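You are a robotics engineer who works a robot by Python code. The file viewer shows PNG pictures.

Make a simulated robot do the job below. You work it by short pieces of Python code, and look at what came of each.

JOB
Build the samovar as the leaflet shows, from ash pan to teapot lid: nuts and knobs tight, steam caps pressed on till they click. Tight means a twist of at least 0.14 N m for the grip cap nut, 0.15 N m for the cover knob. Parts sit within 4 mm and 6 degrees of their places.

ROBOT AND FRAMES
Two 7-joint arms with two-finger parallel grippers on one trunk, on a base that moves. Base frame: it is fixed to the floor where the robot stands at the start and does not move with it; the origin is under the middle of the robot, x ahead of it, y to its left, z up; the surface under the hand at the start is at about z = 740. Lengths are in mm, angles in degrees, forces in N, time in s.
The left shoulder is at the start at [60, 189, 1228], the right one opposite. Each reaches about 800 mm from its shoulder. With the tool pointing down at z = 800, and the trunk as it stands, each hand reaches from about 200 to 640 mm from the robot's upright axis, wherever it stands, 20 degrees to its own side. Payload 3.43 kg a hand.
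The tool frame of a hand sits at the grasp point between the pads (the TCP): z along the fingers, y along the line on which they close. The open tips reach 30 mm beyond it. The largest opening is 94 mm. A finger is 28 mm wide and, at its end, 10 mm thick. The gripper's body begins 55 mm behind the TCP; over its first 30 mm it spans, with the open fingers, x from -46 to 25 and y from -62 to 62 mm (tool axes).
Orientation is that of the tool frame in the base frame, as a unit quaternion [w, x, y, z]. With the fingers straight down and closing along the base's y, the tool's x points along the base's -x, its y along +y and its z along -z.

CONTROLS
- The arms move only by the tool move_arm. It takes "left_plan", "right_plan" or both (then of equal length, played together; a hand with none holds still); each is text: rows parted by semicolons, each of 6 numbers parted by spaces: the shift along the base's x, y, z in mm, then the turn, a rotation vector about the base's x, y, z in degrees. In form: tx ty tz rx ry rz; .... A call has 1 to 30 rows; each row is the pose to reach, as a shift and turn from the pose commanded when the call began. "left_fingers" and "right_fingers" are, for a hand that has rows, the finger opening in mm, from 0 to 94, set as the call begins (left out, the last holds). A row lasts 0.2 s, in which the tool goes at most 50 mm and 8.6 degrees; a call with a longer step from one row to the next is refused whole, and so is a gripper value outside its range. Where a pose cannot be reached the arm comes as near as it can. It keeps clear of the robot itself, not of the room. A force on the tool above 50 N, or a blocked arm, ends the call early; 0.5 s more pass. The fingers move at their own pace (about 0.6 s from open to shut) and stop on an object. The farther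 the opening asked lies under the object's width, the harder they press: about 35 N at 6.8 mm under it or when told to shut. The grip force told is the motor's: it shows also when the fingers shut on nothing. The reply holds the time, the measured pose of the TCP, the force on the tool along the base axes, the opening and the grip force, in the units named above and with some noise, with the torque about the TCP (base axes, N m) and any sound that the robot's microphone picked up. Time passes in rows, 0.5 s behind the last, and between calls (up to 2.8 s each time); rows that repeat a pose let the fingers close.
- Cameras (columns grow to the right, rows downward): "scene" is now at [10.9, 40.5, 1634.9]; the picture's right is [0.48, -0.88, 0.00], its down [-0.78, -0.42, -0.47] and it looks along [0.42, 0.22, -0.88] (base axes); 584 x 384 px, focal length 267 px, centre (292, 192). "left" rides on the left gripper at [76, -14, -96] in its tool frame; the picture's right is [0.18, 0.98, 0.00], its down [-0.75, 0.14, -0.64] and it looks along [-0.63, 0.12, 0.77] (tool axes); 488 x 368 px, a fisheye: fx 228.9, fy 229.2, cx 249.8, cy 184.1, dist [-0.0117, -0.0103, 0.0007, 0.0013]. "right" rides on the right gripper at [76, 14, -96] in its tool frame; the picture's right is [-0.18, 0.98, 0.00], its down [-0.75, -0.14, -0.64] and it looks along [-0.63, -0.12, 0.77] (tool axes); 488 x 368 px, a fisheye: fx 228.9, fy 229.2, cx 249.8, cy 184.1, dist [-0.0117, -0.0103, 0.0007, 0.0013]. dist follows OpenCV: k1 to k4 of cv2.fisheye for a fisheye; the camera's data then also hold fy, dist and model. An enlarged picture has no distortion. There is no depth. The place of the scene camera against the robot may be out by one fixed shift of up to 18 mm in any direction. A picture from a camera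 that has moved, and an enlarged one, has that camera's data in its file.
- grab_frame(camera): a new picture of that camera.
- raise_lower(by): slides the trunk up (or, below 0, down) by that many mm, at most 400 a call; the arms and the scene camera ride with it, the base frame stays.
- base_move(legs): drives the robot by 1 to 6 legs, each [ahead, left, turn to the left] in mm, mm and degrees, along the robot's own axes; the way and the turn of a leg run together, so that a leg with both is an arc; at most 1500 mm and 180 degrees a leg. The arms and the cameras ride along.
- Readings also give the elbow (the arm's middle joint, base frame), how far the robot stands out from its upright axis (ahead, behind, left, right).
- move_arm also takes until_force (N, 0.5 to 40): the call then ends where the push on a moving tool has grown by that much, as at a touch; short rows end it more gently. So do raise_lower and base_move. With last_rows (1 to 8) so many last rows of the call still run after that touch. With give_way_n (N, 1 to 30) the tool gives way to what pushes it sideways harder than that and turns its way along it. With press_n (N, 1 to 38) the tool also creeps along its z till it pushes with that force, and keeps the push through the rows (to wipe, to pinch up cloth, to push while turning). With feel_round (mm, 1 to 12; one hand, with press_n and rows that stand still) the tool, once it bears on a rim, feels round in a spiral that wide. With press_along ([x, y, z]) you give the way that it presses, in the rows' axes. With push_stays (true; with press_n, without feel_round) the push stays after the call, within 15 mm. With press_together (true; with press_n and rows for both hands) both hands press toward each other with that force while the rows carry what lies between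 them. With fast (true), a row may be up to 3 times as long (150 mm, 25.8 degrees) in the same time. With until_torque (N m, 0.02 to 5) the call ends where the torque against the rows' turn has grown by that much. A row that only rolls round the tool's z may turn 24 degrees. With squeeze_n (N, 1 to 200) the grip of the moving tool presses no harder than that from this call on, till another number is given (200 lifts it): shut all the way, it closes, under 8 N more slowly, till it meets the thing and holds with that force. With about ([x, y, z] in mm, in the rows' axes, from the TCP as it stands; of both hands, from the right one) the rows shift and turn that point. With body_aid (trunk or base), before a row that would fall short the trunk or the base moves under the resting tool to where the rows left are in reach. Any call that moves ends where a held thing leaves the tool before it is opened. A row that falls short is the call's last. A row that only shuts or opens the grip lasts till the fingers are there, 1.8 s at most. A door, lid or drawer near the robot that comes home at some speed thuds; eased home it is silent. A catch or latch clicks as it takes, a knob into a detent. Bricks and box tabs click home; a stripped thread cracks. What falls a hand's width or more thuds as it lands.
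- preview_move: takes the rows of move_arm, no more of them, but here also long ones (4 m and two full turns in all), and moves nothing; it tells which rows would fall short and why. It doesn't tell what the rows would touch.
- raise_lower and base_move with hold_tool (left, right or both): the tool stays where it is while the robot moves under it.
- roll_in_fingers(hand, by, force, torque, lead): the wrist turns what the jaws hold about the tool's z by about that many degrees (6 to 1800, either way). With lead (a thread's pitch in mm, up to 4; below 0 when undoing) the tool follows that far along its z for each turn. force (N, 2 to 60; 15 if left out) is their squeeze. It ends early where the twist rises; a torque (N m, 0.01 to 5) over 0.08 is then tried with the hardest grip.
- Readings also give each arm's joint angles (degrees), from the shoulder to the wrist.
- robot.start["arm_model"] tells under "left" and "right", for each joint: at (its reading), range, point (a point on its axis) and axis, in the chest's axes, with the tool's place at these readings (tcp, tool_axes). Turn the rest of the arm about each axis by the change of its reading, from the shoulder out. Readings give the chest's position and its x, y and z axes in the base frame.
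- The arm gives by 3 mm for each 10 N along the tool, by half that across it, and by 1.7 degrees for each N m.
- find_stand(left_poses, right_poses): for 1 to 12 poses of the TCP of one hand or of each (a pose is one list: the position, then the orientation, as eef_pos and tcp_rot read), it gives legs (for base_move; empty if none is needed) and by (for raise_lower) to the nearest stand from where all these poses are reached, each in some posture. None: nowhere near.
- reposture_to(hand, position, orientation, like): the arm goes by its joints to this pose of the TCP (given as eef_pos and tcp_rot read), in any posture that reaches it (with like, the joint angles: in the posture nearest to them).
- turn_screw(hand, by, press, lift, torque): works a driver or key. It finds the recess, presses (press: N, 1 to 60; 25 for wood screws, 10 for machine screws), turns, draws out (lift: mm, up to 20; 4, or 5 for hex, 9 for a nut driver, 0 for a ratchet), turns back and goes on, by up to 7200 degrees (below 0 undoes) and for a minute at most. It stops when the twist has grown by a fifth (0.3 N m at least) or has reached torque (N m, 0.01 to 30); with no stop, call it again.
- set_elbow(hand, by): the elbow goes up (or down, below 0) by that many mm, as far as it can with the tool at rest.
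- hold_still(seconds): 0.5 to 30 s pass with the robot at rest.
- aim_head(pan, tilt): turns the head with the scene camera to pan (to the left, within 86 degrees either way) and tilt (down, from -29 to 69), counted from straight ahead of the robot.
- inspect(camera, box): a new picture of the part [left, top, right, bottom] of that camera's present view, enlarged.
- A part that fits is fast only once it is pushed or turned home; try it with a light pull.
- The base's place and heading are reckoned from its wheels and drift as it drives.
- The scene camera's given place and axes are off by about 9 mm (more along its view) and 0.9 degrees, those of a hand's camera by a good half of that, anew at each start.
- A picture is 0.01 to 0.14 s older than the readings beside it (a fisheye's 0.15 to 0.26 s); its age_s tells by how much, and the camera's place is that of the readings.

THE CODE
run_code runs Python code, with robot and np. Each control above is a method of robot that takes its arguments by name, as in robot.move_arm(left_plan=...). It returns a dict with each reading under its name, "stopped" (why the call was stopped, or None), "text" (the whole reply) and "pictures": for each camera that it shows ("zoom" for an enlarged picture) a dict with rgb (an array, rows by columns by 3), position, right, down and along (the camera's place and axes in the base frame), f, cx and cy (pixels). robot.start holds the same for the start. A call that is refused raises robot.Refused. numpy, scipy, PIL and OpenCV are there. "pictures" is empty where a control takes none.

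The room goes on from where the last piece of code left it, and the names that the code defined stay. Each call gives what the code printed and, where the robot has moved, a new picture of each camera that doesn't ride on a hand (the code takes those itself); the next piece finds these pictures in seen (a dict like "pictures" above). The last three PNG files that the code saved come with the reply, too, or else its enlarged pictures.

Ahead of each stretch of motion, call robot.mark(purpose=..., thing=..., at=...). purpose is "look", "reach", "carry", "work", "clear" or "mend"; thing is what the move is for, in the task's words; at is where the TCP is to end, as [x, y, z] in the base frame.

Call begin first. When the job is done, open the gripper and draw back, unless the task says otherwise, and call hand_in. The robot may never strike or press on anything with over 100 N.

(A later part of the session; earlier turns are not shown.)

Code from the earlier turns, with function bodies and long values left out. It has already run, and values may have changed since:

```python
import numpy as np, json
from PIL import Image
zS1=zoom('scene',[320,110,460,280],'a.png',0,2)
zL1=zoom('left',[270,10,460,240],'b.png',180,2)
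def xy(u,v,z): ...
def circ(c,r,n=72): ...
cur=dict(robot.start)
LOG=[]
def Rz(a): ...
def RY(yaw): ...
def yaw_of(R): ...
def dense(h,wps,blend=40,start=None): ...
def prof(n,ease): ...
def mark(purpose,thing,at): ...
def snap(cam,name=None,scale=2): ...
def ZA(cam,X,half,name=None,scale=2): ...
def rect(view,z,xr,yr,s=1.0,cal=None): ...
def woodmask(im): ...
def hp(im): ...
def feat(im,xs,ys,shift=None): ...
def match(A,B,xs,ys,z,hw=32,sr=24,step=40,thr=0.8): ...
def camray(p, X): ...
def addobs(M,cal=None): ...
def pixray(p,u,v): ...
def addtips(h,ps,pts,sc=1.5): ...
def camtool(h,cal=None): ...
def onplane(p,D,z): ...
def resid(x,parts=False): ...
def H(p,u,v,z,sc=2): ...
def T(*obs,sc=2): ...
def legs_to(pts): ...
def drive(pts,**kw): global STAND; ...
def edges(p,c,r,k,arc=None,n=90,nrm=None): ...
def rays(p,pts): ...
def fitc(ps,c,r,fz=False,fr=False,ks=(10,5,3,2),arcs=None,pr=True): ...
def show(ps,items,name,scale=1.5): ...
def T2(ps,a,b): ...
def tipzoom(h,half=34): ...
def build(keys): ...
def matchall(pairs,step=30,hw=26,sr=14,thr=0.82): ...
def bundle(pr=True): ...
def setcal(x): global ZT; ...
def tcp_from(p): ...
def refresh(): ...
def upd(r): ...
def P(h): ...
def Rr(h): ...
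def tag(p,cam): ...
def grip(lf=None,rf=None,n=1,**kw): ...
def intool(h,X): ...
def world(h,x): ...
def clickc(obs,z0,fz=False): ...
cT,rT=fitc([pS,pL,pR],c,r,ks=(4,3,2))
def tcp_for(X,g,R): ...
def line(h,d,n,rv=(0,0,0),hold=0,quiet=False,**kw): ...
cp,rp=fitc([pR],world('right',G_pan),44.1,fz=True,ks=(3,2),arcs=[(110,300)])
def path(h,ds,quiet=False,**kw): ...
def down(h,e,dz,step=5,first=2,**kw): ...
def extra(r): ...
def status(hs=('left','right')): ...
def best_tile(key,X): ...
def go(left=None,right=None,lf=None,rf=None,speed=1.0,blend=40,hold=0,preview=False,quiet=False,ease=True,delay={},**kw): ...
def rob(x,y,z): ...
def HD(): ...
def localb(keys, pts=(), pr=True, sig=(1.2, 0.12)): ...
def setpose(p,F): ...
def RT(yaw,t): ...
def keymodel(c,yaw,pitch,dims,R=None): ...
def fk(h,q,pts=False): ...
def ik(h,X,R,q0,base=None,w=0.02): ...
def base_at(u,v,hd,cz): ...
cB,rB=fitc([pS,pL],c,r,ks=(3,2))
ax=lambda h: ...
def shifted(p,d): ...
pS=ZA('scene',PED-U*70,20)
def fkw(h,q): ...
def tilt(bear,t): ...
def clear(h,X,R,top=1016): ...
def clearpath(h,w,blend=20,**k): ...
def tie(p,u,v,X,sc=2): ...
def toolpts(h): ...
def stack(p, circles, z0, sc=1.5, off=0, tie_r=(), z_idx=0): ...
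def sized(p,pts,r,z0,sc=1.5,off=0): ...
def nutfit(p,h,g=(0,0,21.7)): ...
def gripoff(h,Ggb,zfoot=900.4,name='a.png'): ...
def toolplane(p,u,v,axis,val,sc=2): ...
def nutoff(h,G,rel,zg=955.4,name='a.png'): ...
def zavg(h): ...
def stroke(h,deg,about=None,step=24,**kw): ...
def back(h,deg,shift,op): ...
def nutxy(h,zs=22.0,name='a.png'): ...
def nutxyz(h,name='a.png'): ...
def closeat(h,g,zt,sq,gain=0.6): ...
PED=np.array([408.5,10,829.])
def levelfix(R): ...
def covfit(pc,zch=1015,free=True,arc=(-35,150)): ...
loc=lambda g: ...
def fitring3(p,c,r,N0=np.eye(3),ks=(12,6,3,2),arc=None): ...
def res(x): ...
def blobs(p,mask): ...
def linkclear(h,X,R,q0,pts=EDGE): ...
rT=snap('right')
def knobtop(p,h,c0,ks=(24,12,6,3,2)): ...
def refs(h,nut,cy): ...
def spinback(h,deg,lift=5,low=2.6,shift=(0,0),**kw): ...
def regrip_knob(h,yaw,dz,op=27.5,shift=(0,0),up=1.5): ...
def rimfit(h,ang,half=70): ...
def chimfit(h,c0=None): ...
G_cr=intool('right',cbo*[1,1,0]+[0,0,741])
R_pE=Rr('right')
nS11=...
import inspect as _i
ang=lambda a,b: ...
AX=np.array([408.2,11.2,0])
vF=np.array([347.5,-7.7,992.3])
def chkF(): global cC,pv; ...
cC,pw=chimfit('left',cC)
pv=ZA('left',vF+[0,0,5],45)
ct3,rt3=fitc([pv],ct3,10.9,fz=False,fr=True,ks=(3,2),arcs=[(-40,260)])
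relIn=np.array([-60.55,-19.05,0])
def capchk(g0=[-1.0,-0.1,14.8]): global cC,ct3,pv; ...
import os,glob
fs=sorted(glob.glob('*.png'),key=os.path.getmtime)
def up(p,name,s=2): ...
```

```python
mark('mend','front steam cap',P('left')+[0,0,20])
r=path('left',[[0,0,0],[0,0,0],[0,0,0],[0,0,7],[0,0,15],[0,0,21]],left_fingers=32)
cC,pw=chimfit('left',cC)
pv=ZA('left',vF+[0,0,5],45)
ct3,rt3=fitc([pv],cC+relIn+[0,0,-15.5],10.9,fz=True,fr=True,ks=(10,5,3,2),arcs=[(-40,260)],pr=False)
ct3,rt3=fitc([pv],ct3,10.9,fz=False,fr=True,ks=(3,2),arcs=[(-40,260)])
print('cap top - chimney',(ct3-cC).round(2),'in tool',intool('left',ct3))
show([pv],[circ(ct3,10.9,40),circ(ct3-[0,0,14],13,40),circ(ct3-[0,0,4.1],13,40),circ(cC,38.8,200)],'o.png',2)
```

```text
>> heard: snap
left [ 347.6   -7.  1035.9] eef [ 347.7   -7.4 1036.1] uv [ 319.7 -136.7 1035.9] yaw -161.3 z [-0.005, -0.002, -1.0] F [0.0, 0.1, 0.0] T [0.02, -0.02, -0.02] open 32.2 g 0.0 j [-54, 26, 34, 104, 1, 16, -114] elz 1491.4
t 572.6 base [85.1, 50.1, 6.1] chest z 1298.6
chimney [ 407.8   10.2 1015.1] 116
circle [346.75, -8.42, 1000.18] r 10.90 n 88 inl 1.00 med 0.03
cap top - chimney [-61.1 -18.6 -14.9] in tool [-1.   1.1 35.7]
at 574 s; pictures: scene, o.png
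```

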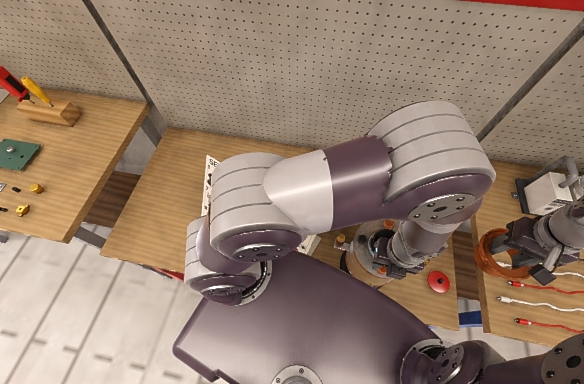

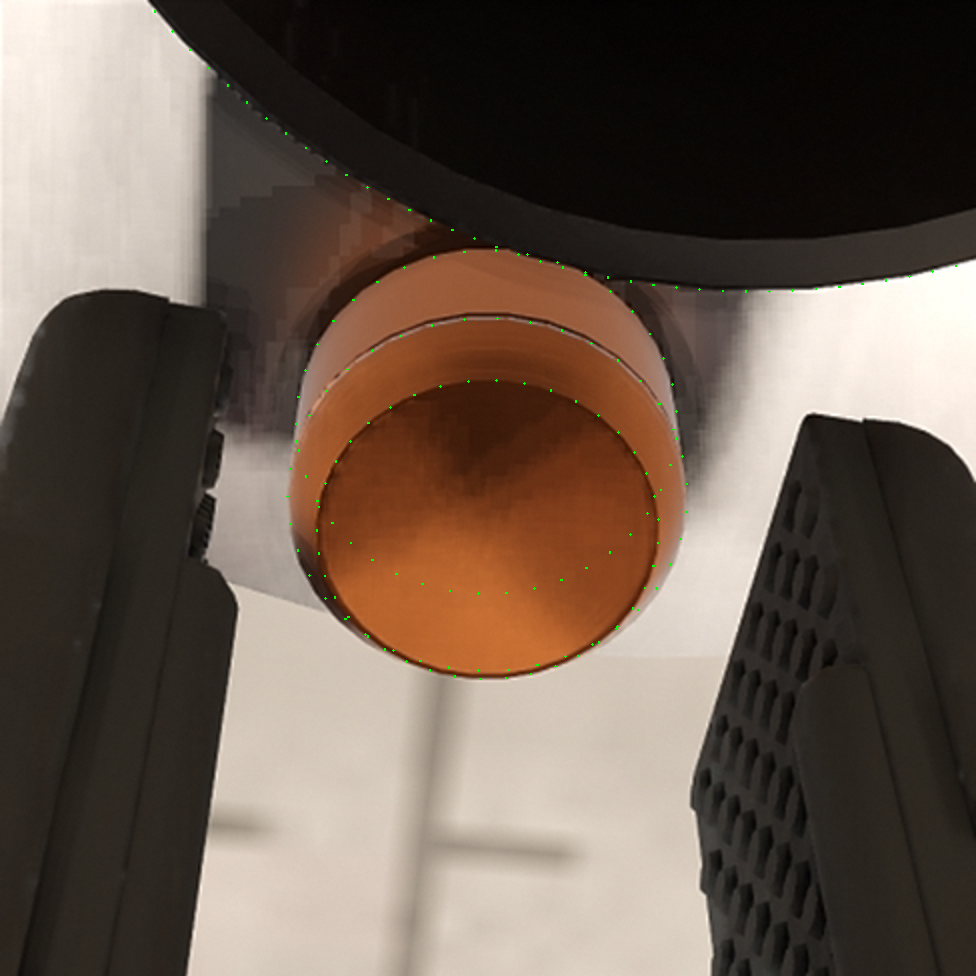

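```python
rel0=ct3-cC
e=(ct3-P('left'))[:2]; print(e)
mark('work','front steam cap',P('left')+[e[0],e[1],-16])
r=down('left',[-0.3,-0.6],16,step=5,first=2,until_force=6)
grip(lf=0,squeeze_n=30)
capchk([-1,0,19.7])
```

```text
[-0.8 -1.5]
left [ 347.4   -9.7 1018.2] eef [ 348.3   -7.8 1019.2] uv [ 318.5 -139.1 1018.2] yaw -161.4 z [-0.004, -0.0, -1.0] F [-0.8, -0.3, -0.4] T [0.01, 0.01, -0.06] open 32.2 g 0.0 j [-54, 29, 35, 102, 1, 15, -114] elz 1478.5
t 574.9 base [85.1, 50.1, 6.1] chest z 1298.6
left [ 347.    -7.9 1020. ] eef [ 348.8   -7.  1018.6] uv [ 318.8 -137.3 1020. ] yaw -161.7 z [0.0, -0.0, -1.0] F [-1.0, 1.4, -0.7] T [0.02, 0.11, 0.03] open 24.4 g 27.6 j [-54, 29, 35, 102, 0, 14, -113] elz 1473.5
t 575.9 base [85.1, 50.1, 6.1] chest z 1298.4
chimney [ 407.    10.3 1016.2] 107
circle [345.62, -8.2, 1001.14] r 10.90 n 73 inl 1.00 med 0.01
cap top - chimney [-61.4 -18.5 -15. ] e [ 0.8 -0.5] in tool [-1.4 -0.2 18.8]
at 577 s; pictures: scene, o.png
```

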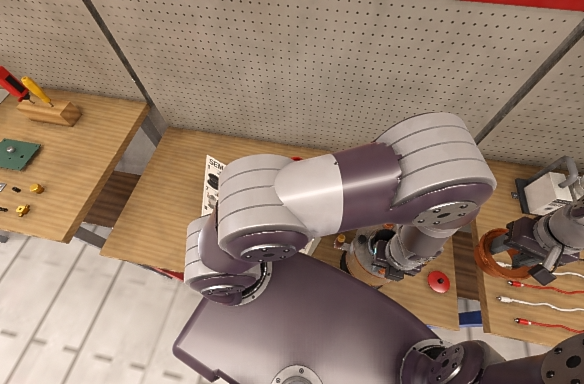

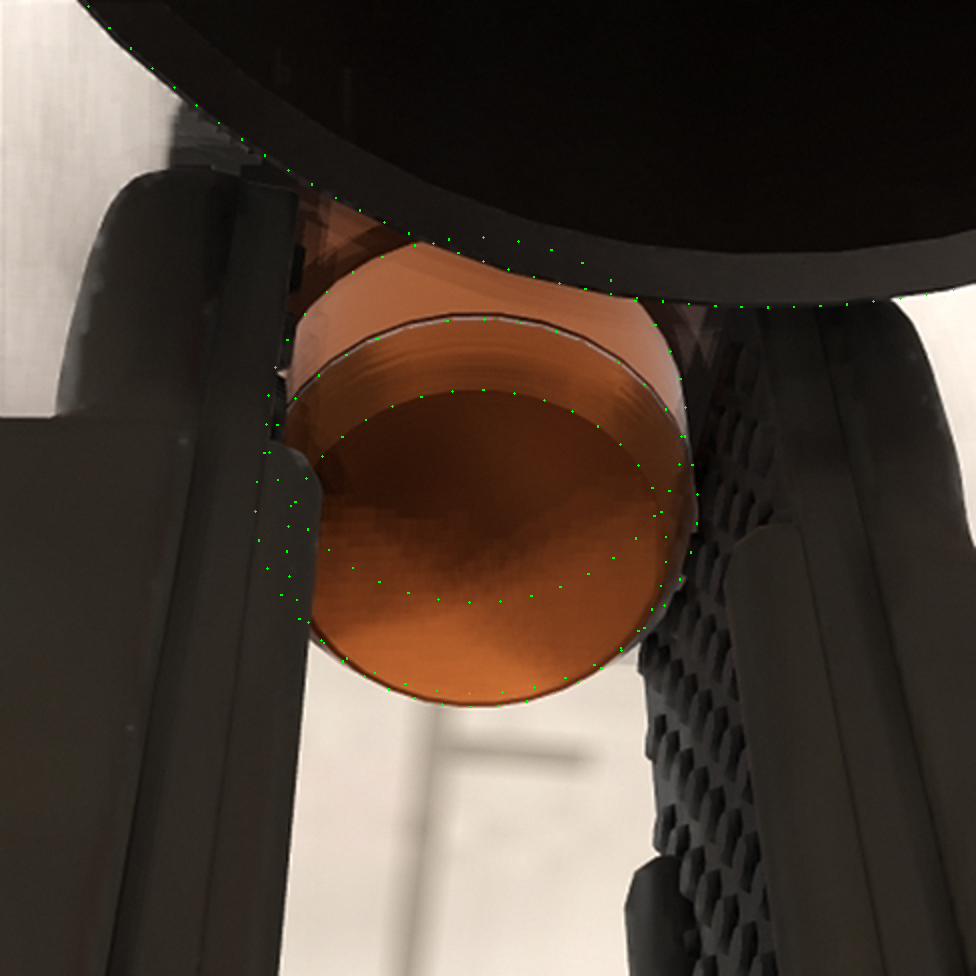

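```python
r=line('left',[0,0,2.2],2,hold=3)
print(r.get('left_mean force'), r.get('heard'))
capchk([-1.4,-0.2,18.8])
```

```text
>> heard: pop
left [ 347.7   -7.1 1020.7] eef [ 349.5   -7.6 1022. ] uv [ 319.7 -136.9 1020.7] yaw -161.9 z [0.002, -0.002, -1.0] F [-0.3, -1.2, -0.1] T [-0.01, 0.03, 0.02] open 24.5 g 26.9 j [-54, 28, 35, 102, 0, 14, -113] elz 1482.6
t 580.0 base [85.1, 50.1, 6.0] chest z 1298.4
[-0.66, 0.09, -0.44] pop
chimney [ 406.4   11.6 1013.8] 114
circle [346.19, -7.1, 1001.88] r 10.90 n 70 inl 1.00 med 0.02
cap top - chimney [-60.2 -18.7 -11.9] e [-0.3 -0.3] in tool [-1.4 -0.5 18.9]
at 581 s; pictures: scene, o.png
```

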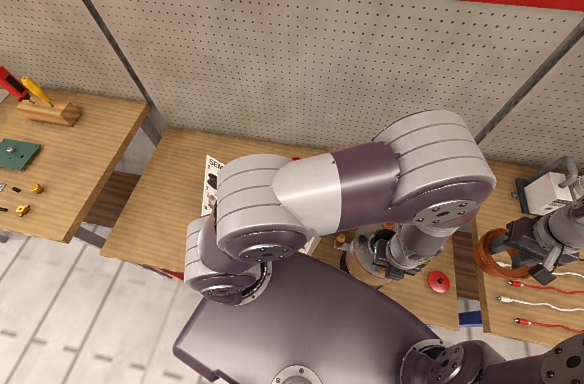

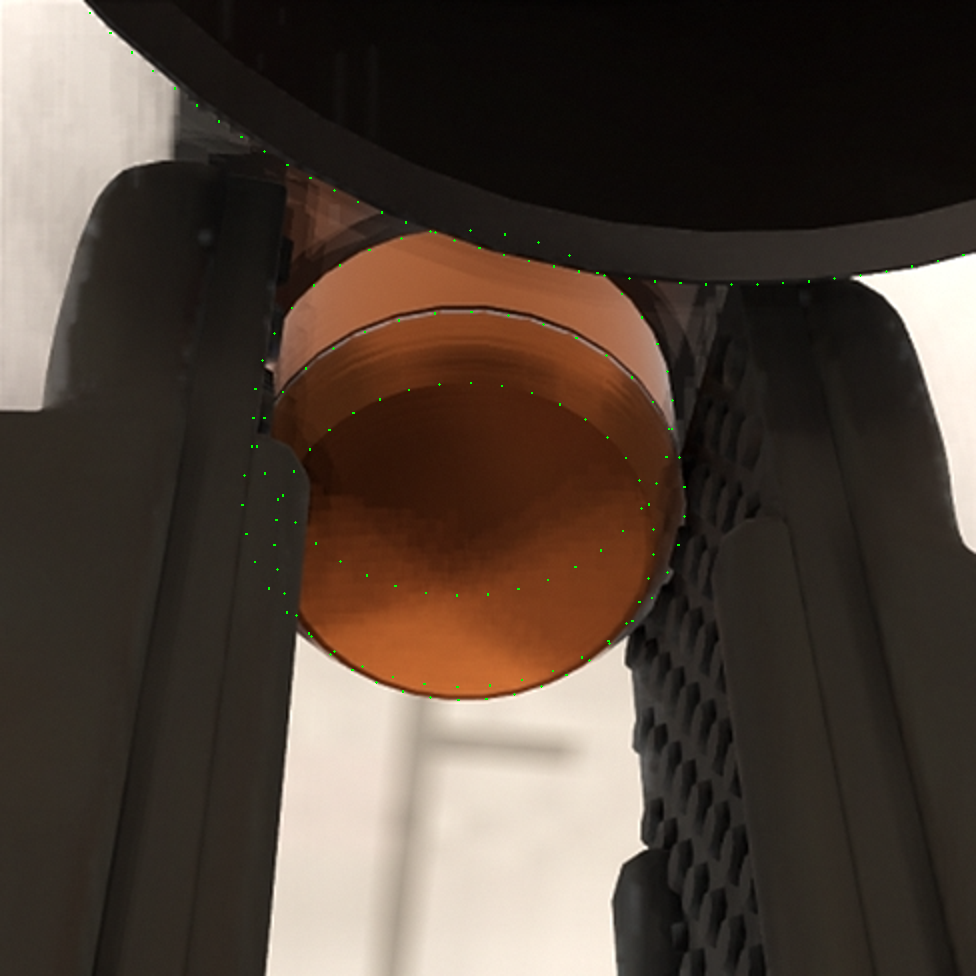

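```python
mark('mend','front steam cap',P('left')+[0,0,-3])
r=down('left',[-0.5,0.1],8,step=1.0,first=1,until_force=14)
print(r.get('heard'))
relIn=np.array([-61.2,-18.5,0])
capchk([-1.4,-0.3,18.8])
```

```text
>> heard: snap
left [ 347.5   -8.8 1017.2] eef [ 348.6   -8.3 1017.7] uv [ 318.9 -138.3 1017.2] yaw -161.8 z [0.003, -0.0, -1.0] F [2.1, 2.6, 11.2] T [0.06, 0.01, 0.03] open 24.5 g 27.0 j [-55, 29, 35, 102, -1, 14, -112] elz 1476.0
t 583.0 base [85.1, 50.1, 6.1] chest z 1298.6
snap
chimney [ 407.     9.6 1014.3] 108
circle [346.06, -9.16, 998.16] r 10.90 n 73 inl 1.00 med 0.02
cap top - chimney [-60.9 -18.8 -16.2] e [-0.3  0.3] in tool [-1.6 -0.1 19. ]
at 584 s; pictures: scene, o.png
```

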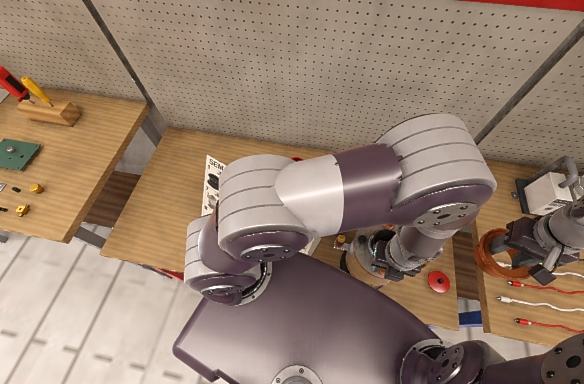

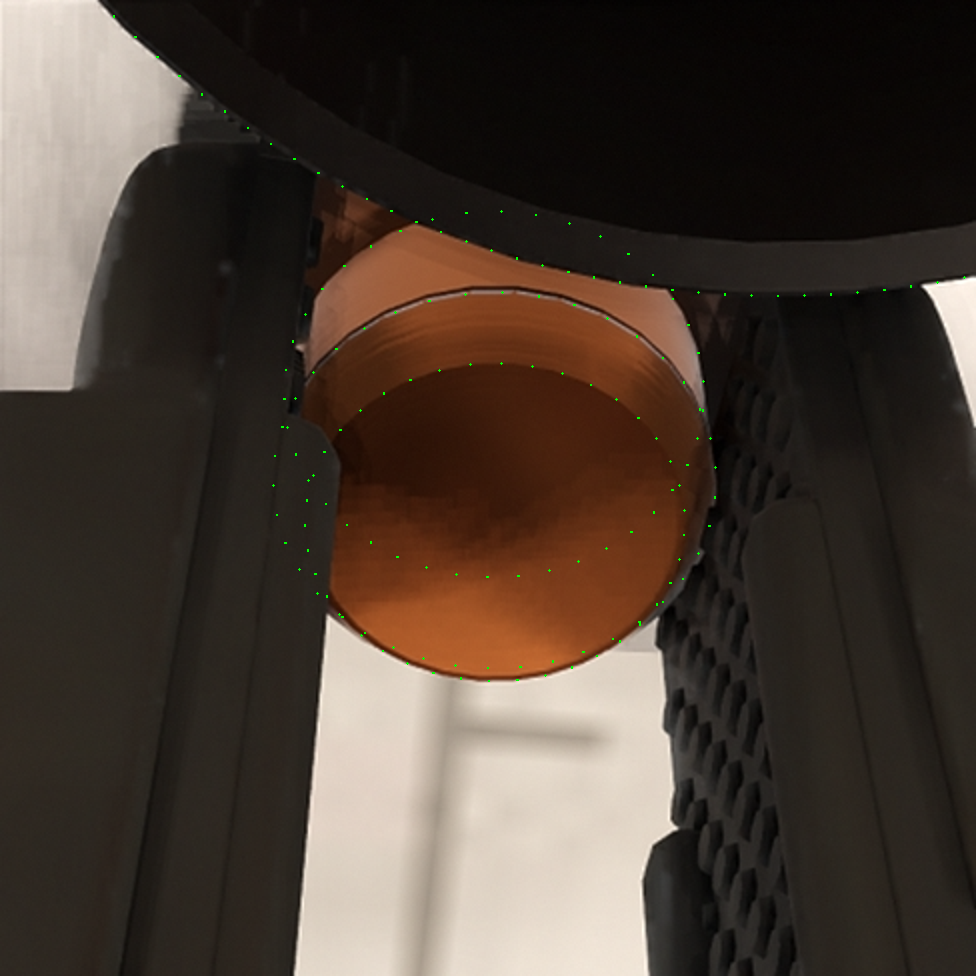

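```python
mark('work','front steam cap',P('left')+[0,0,4])
r=path('left',[[0,0,z] for z in (1.2,2.2,2.8,3.2,3.6,4.0,4.4,4.8)],until_force=13.5)
print(r.get('heard'))
capchk([-1.6,-0.1,19.0])
```

```text
left [ 347.5   -8.8 1017.3] eef [ 348.6   -8.3 1017.7] uv [ 318.9 -138.3 1017.3] yaw -161.8 z [0.003, -0.0, -1.0] F [2.5, -0.9, -1.2] T [-0.03, -0.08, 0.02] open 24.5 g 27.0 j [-55, 29, 35, 102, -1, 14, -112] elz 1476.1
t 586.1 base [85.1, 50.1, 6.0] chest z 1298.4
None
chimney [ 407.1    9.7 1014.4] 107
circle [346.15, -9.17, 998.28] r 10.90 n 73 inl 1.00 med 0.01
cap top - chimney [-60.9 -18.9 -16.1] e [-0.3  0.4] in tool [-1.4 -0.1 19. ]
at 587 s; pictures: scene, o.png
```

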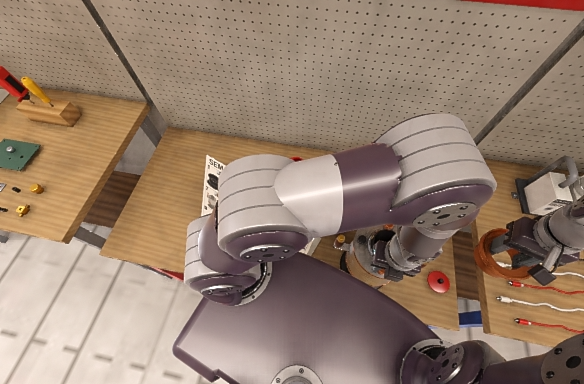

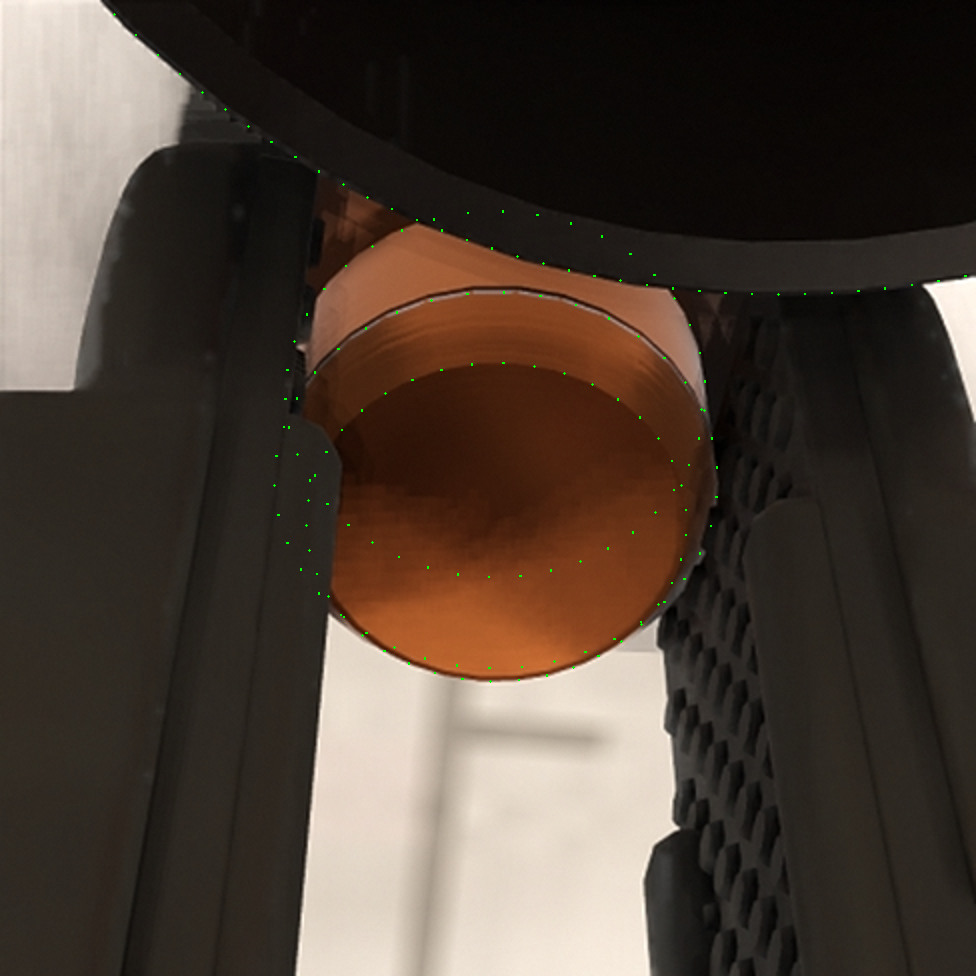

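```python
r=line('left',[0,0,0.7],1,hold=2)
print(r.get('left_mean force'), r.get('heard'))
capchk([-1.4,-0.1,19.0])
```

```text
left [ 345.2   -7.2 1017.5] eef [ 348.4   -7.4 1016. ] uv [ 317.4 -136.  1017.5] yaw -161.9 z [0.003, -0.001, -1.0] F [0.5, -0.7, -3.7] T [-0.02, -0.03, 0.02] open 24.5 g 27.8 j [-55, 28, 35, 102, -1, 14, -112] elz 1481.0
t 589.9 base [85.1, 50.1, 6.1] chest z 1298.4
[1.5, -0.29, -3.57] None
chimney [ 404.9   10.8 1014.7] 109
circle [343.98, -7.61, 998.65] r 10.90 n 75 inl 1.00 med 0.02
cap top - chimney [-60.9 -18.4 -16.1] e [-0.3 -0.1] in tool [-1.4 -0.  18.8]
at 591 s; pictures: scene, o.png
```

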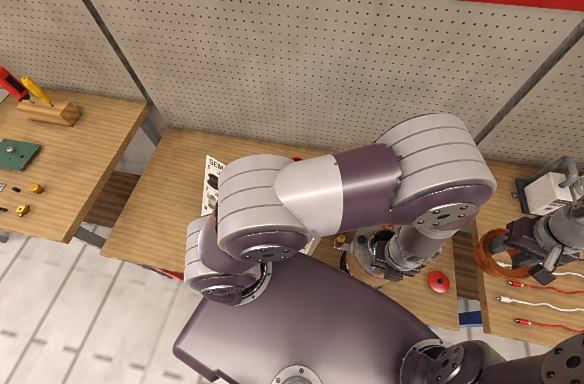

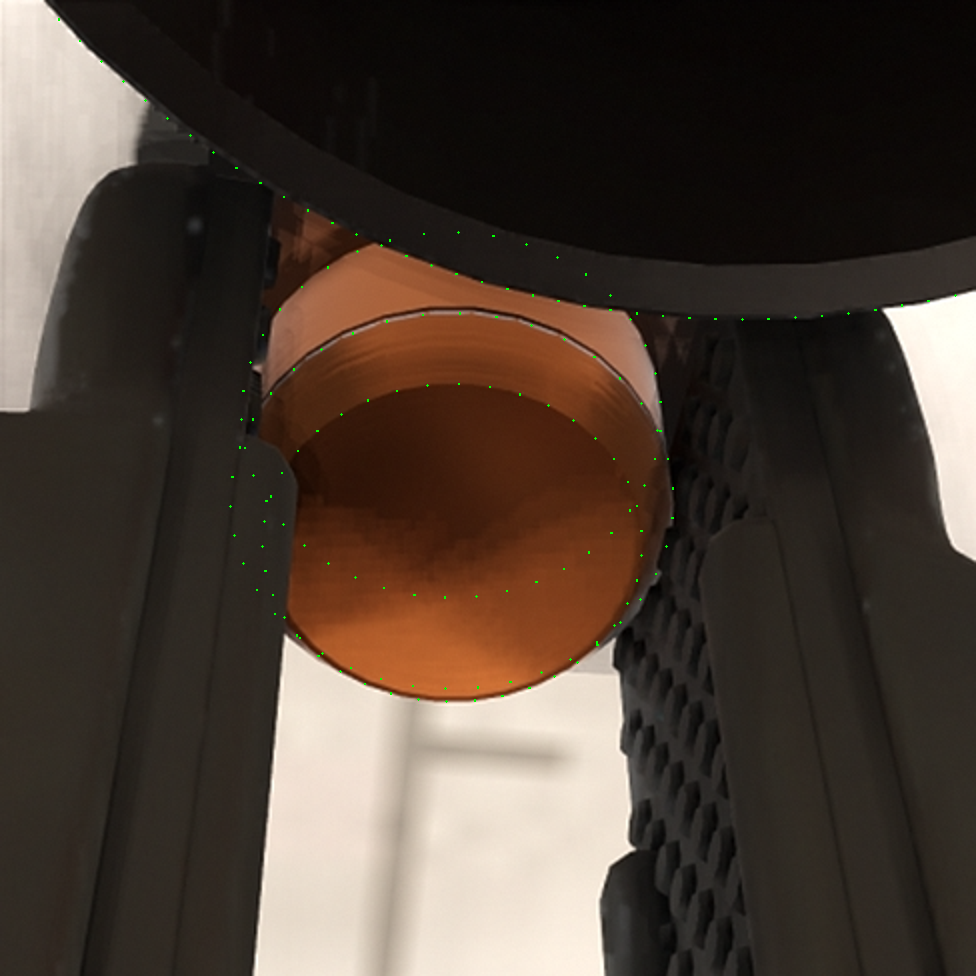

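```python
tp0=xy(703,167,822)
pT1=ZA('right',tp0-[0,0,35],32)
show([pT1],[circ(tp0,36,60),circ(tp0,30.5,60)],'o.png',2)
up(nS11,'a.png')
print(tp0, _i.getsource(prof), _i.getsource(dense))
```

```text
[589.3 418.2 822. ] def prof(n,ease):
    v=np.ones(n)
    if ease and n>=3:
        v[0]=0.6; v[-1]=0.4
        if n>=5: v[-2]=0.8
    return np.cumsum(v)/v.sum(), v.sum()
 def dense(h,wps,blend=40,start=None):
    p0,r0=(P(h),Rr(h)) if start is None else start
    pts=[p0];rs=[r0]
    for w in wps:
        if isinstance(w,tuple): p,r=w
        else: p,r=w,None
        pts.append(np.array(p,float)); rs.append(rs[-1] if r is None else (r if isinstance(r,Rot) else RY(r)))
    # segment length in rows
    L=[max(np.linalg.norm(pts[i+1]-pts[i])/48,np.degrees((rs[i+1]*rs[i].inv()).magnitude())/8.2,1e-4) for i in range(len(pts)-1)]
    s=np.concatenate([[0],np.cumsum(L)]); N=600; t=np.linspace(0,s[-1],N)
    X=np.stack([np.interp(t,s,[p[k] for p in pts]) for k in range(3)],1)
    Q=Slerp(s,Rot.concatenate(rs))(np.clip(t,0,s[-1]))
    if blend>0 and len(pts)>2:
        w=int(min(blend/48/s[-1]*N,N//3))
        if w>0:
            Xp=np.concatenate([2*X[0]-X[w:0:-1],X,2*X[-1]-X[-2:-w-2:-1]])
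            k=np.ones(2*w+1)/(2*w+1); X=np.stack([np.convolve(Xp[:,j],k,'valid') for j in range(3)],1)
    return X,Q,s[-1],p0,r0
at 593 s; pictures: o.png, a.png
```

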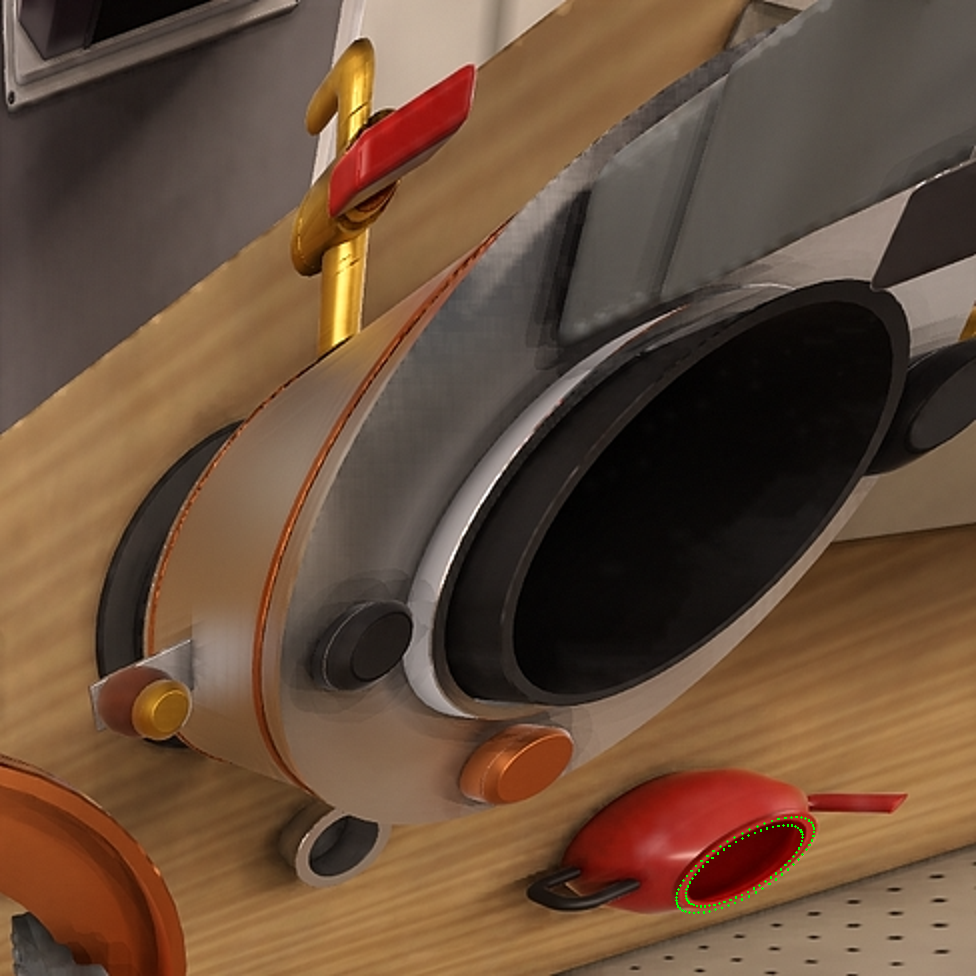

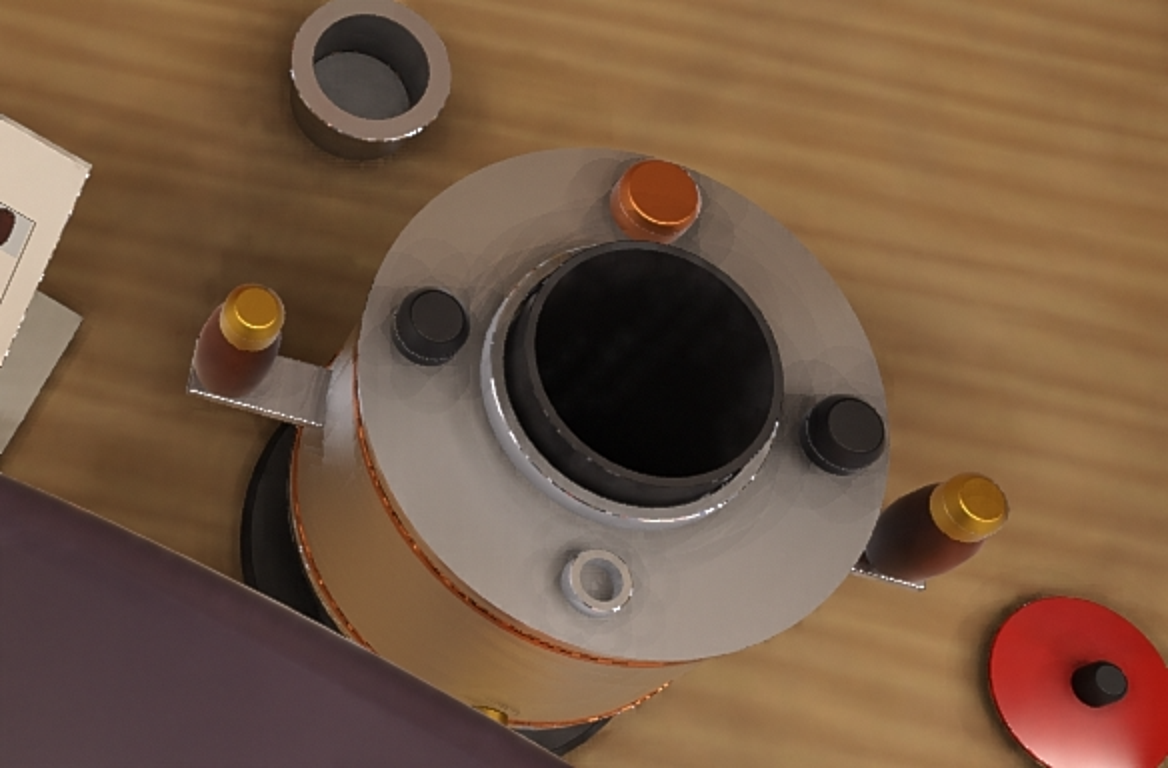

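```python
print(yaw_of(R_pE),G_cr,R_pE.apply([0,0,1]),Rr('right').apply([0,0,1]))
Rc=Rz(10-yaw_of(R_pE))*R_pE
Xc=tcp_for(AX+[0,0,1035],G_cr,Rc); print(Xc)
y0=yaw_of(Rr('left'))
wl=[(P('left')+[0,0,30],y0),(np.array([375,70,1105.]),-125),(np.array([480,260,1095.]),-60),(np.array([580,400,1000.]),0),(tp0+[0,0,110],20)]
wr=[(Xc+[8,-25,25],Rc),(Xc,Rc)]
d=dense('left',wl,30); print(d[2])
q0=np.array(cur['left_joint angles'])
for X,y in wl: print(linkclear('left',X,RY(y),q0))
go(left=wl,right=wr,blend=30,delay={'left':2,'right':12},preview=True)
```

```text
19.85866239970794 [-0.4  0.1 53.5] [-0. -0. -1.] [ 0. -0. -1.]
[ 407.9   11.3 1088.5]
22.80484300896218
([-55, 24, 33, 105, 0, 18, -114], np.float64(0.0), 'link', 257, 'tool', 156, [[268, 79, 1500], [345, -7, 1252]])
([-41, 12, 31, 114, 0, 23, -91], np.float64(0.0), 'link', 253, 'tool', 107, [[262, 147, 1546], [375, 70, 1310]])
([-3, 21, 29, 103, 0, 28, -63], np.float64(0.0), 'link', 241, 'tool', 89, [[324, 252, 1524], [480, 260, 1300]])
([13, 55, 19, 69, 0, 37, -19], np.float64(0.0), 'link', 245, 'tool', 129, [[400, 338, 1400], [580, 400, 1205]])
([12, 80, -12, 84, -162, -25, -170], np.float64(114.0), 'link', 223, 'tool', 116, [[424, 342, 1355], [574, 393, 1134]])
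27 every row is in reach
at 595 s; pictures: scene
```

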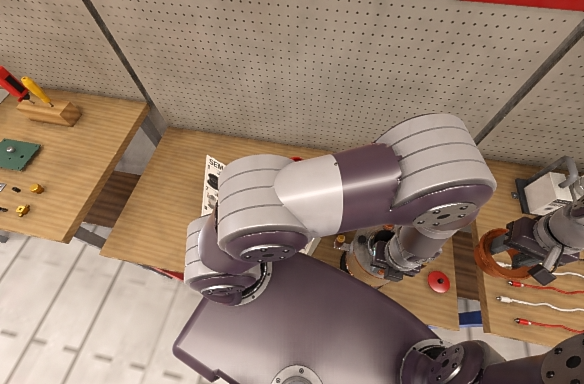

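```python
q=np.array([13,55,19,69,0,37,-19.])
for z in (110,60,25,12):
    o=linkclear('left',tp0+[0,0,z],RY(20),q); q=np.array(o[0],float); print(o)
mark('clear','front steam cap',wl[0][0])
r=path('left',[[0,0,0],[0,0,0],[0,0,8],[0,0,30]],left_fingers=50)
wl=wl[1:]
mark('carry','crown',Xc)
r=go(left=wl,right=wr,blend=30,delay={'right':9},lf=84)
zc1=ZA('scene',AX+[0,0,1015],40,'zc1.png'); pc1=ZA('right',AX+[0,0,1015],130,'pc1.png'); lT1=snap('left','lT1.png')
```

```text
([15, 69, 16, 58, 0, 36, -1], np.float64(0.0), 'link', 230, 'tool', 116, [[413, 351, 1334], [589, 418, 1137]])
([15, 79, 15, 51, 0, 35, -1], np.float64(0.0), 'link', 224, 'tool', 116, [[416, 352, 1287], [589, 418, 1087]])
([15, 87, 12, 45, 0, 36, -1], np.float64(0.0), 'link', 208, 'tool', 119, [[414, 352, 1250], [589, 418, 1052]])
([15, 90, 11, 42, 0, 37, -1], np.float64(0.0), 'link', 200, 'tool', 123, [[412, 351, 1235], [589, 418, 1039]])
left [ 345.    -8.2 1048.5] eef [ 346.9   -6.3 1048. ] uv [ 316.9 -136.8 1048.5] yaw -161.9 z [0.002, 0.002, -1.0] F [-0.2, -0.1, 0.7] T [0.03, 0.0, -0.03] open 49.5 g 0.0 j [-55, 24, 33, 105, -1, 18, -113] elz 1502.9
t 597.5 base [85.1, 50.1, 6.1] chest z 1298.3
left [589.3 419.1 932.9] eef [590.7 418.1 930.9] uv [703.4 167.9 932.9] yaw 20.4 z [0.007, 0.007, -1.0] F [1.1, 0.1, 0.2] T [0.0, 0.0, 0.01] open 84.3 g 0.1 j [14, 67, 18, 59, 0, 35, 0] elz 1339.8
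right [ 408.6   12.5 1087.7] eef [ 406.    13.2 1088.4] uv [ 383.6 -141.5 1087.7] yaw 9.9 z [0.001, -0.007, -1.0] F [-0.8, -0.7, -1.0] T [0.0, 0.03, 0.02] open 45.1 g 0.1 j [-25, 7, 40, 114, -1, 19, 22] elz 1540.6
t 603.6 base [85.1, 50.1, 6.1] chest z 1298.5
at 605 s; pictures: scene, zc1.png, pc1.png, lT1.png
```

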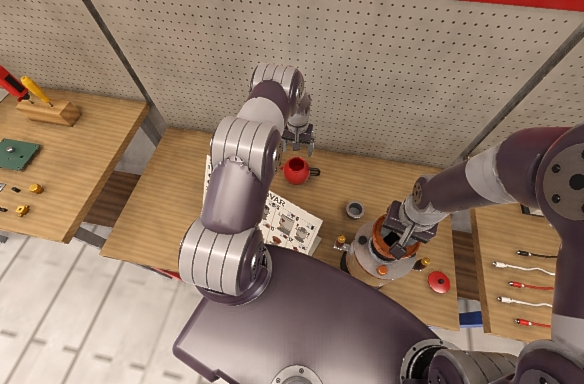

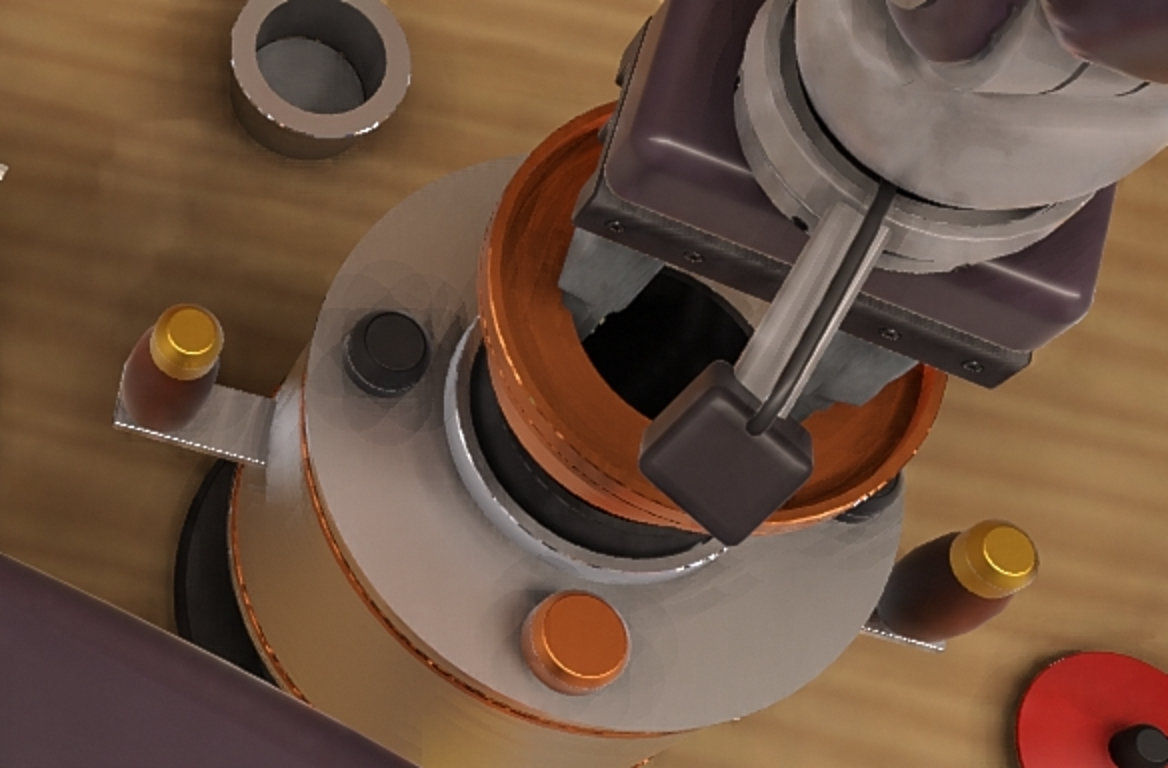

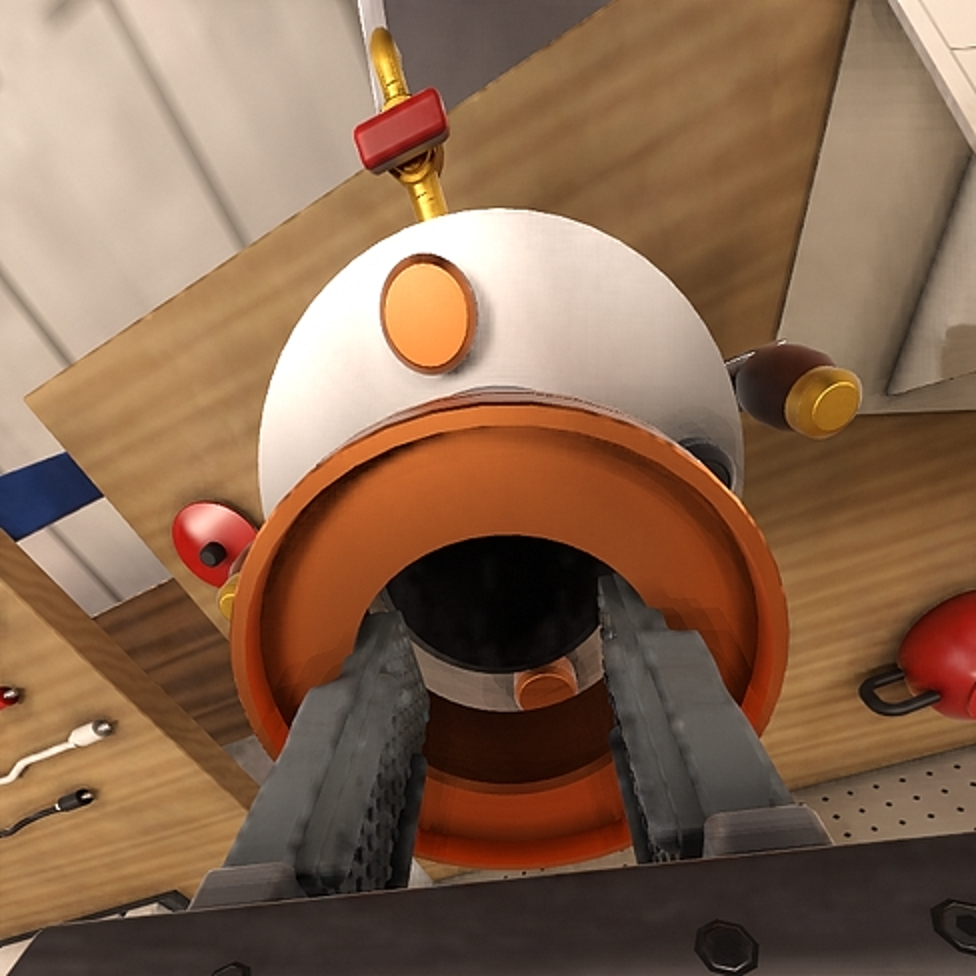

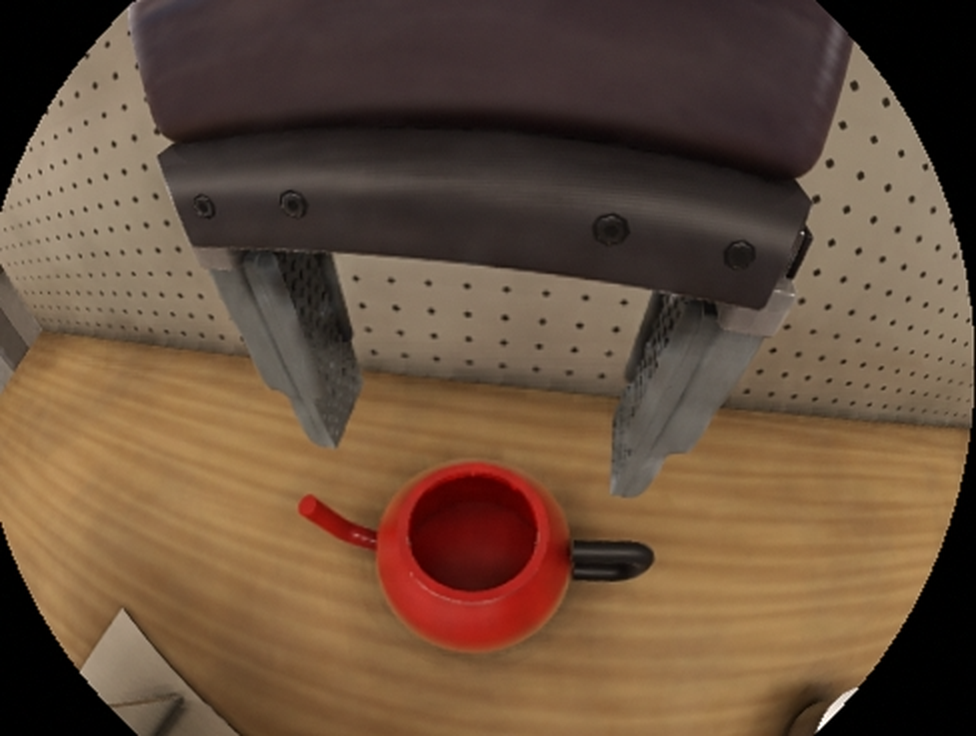

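```python
def crownchk(c0=None,see=True):
    global pc1,ceR,skR,lipR
    pc1=ZA('right',AX+[0,0,1010],115); cy=yaw_of(Rr('right'))
    c0=AX+[0,0,983] if c0 is None else c0
    ce,_=fitc([pc1],c0,82.7,fz=True,fr=True,ks=(14,8,4),arcs=[(cy+180-85,cy+180+75)],pr=False)
    ce,_=fitc([pc1],ce,82.7,fr=True,ks=(3,2),arcs=[(cy+180-85,cy+180+75)])
    ch=ce+[0,0,32]
    b=world('right',G_cr)
    lp,rl=fitc([pc1],b+[0,0,51],55.5,fz=True,fr=False,ks=(6,3,2),arcs=[(cy+180-115,cy+180+115)])
    bo,rb=fitc([pc1],b+[0,0,42.6],34.2,fz=True,fr=True,ks=(6,3,2),arcs=[(cy+180-50,cy+180+50)])
    ceR=ce; lipR=lp
    print('crown bottom',b,'e rim-crown',(ce-b).round(2),'lip-b',(lp-b).round(2),'bore-b',(bo-b).round(2))
    if see: show([pc1],[circ(ce,82.7,150),circ(ch,38.8,90),circ(b,40.3,90),circ(lp,rl,120),circ(bo,34.2,60)],'o.png',2)
    return ce,b
ce,b=crownchk()
ch,_=fitc([pc1],ce+[0,0,32],38.8,fz=True,fr=True,ks=(4,2),arcs=[(10-45,10+25)])
sk,_=fitc([pc1],b,40.3,fz=True,fr=True,ks=(6,3,2),arcs=[(10-35,10+12)])
print(ch-sk)
```

```text
circle [407.16, 9.78, 982.93] r 82.70 n 90 inl 1.00 med 0.00
circle [407.96, 12.61, 1085.17] r 55.19 n 80 inl 1.00 med 0.06
circle [409.11, 12.77, 1076.77] r 34.20 n 90 inl 1.00 med 0.01
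crown bottom [ 409.    12.2 1034.2] e rim-crown [ -1.9  -2.5 -51.2] lip-b [-1.1  0.4 51. ] bore-b [ 0.1  0.5 42.6]
circle [406.91, 9.44, 1014.93] r 38.80 n 90 inl 1.00 med 0.15
circle [407.27, 12.36, 1034.17] r 40.30 n 90 inl 1.00 med 0.16
[ -0.4  -2.9 -19.2]
at 607 s; pictures: o.png
```

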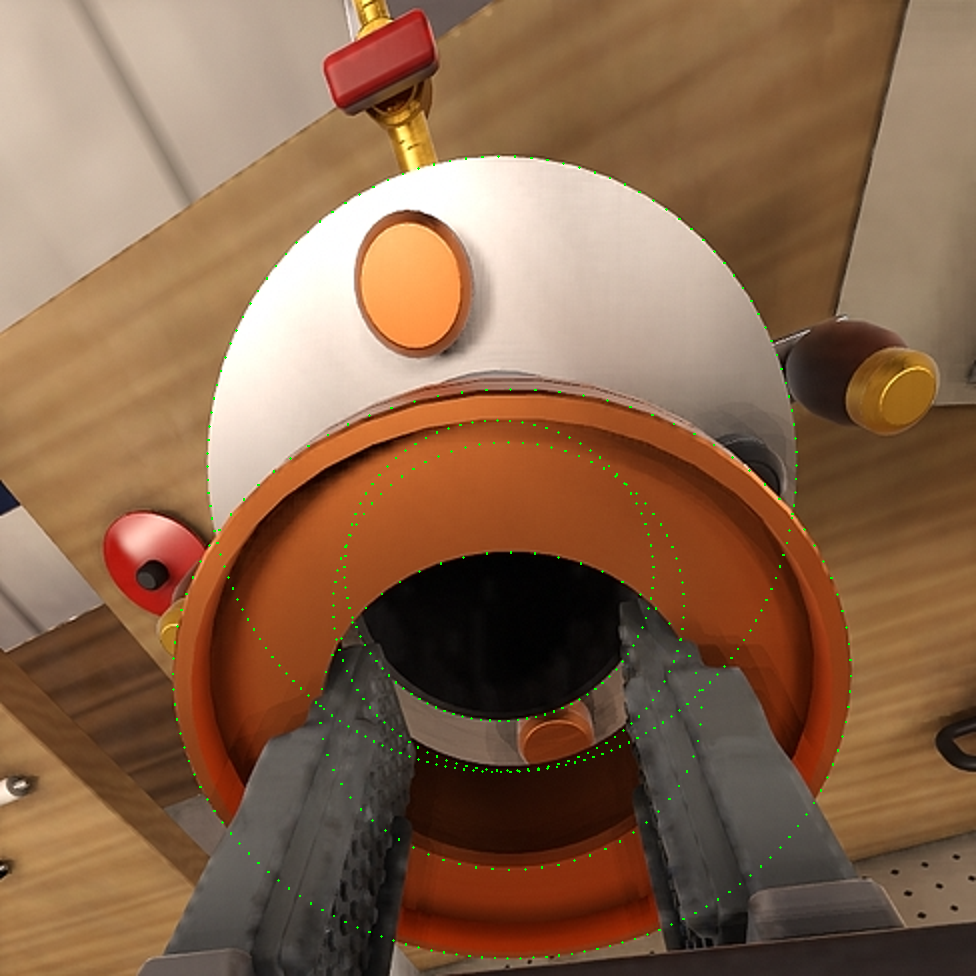

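```python
pz=ZA('right',AX+[25,0,1045],60)
bo,rb=fitc([pz],b+[0,0,42.6],34.2,fz=True,fr=False,ks=(8,4,2),arcs=[(-25,20)])
show([pz],[circ(ce+[0,0,32],38.8,120),circ(b,40.3,120),circ(b+[0,0,42.6],34.2,120)],'o.png',2)
up(pz,'pz.png')
cs,_=fitc([zc1],AX+[0,0,983],82.7,fz=True,fr=True,ks=(4,3,2),arcs=[(30,100),(0,0)][:1],pr=True)
col,_=fitc([zc1],AX+[0,0,996.3],44.3,fz=True,fr=True,ks=(4,3,2),arcs=[(90,230)])
ls,_=fitc([zc1],b+[0,0,51],55.5,fz=True,fr=True,ks=(6,3,2),arcs=[(60,260)])
show([zc1],[circ(cs,82.7,150),circ(col,44.3,90),circ(ls,55.5,120),circ(ls-[0,0,51],43.5,90)],'o2.png',2)
```

```text
circle [407.66, 12.63, 1076.77] r 34.73 n 90 inl 1.00 med 0.05
circle [406.75, 11.07, 983.0] r 82.70 n 85 inl 0.93 med 0.02
circle [407.19, 10.73, 996.3] r 44.30 n 90 inl 0.81 med 0.19
circle [408.41, 13.67, 1085.17] r 55.50 n 84 inl 0.74 med 0.18
at 609 s; pictures: o.png, pz.png, o2.png
```

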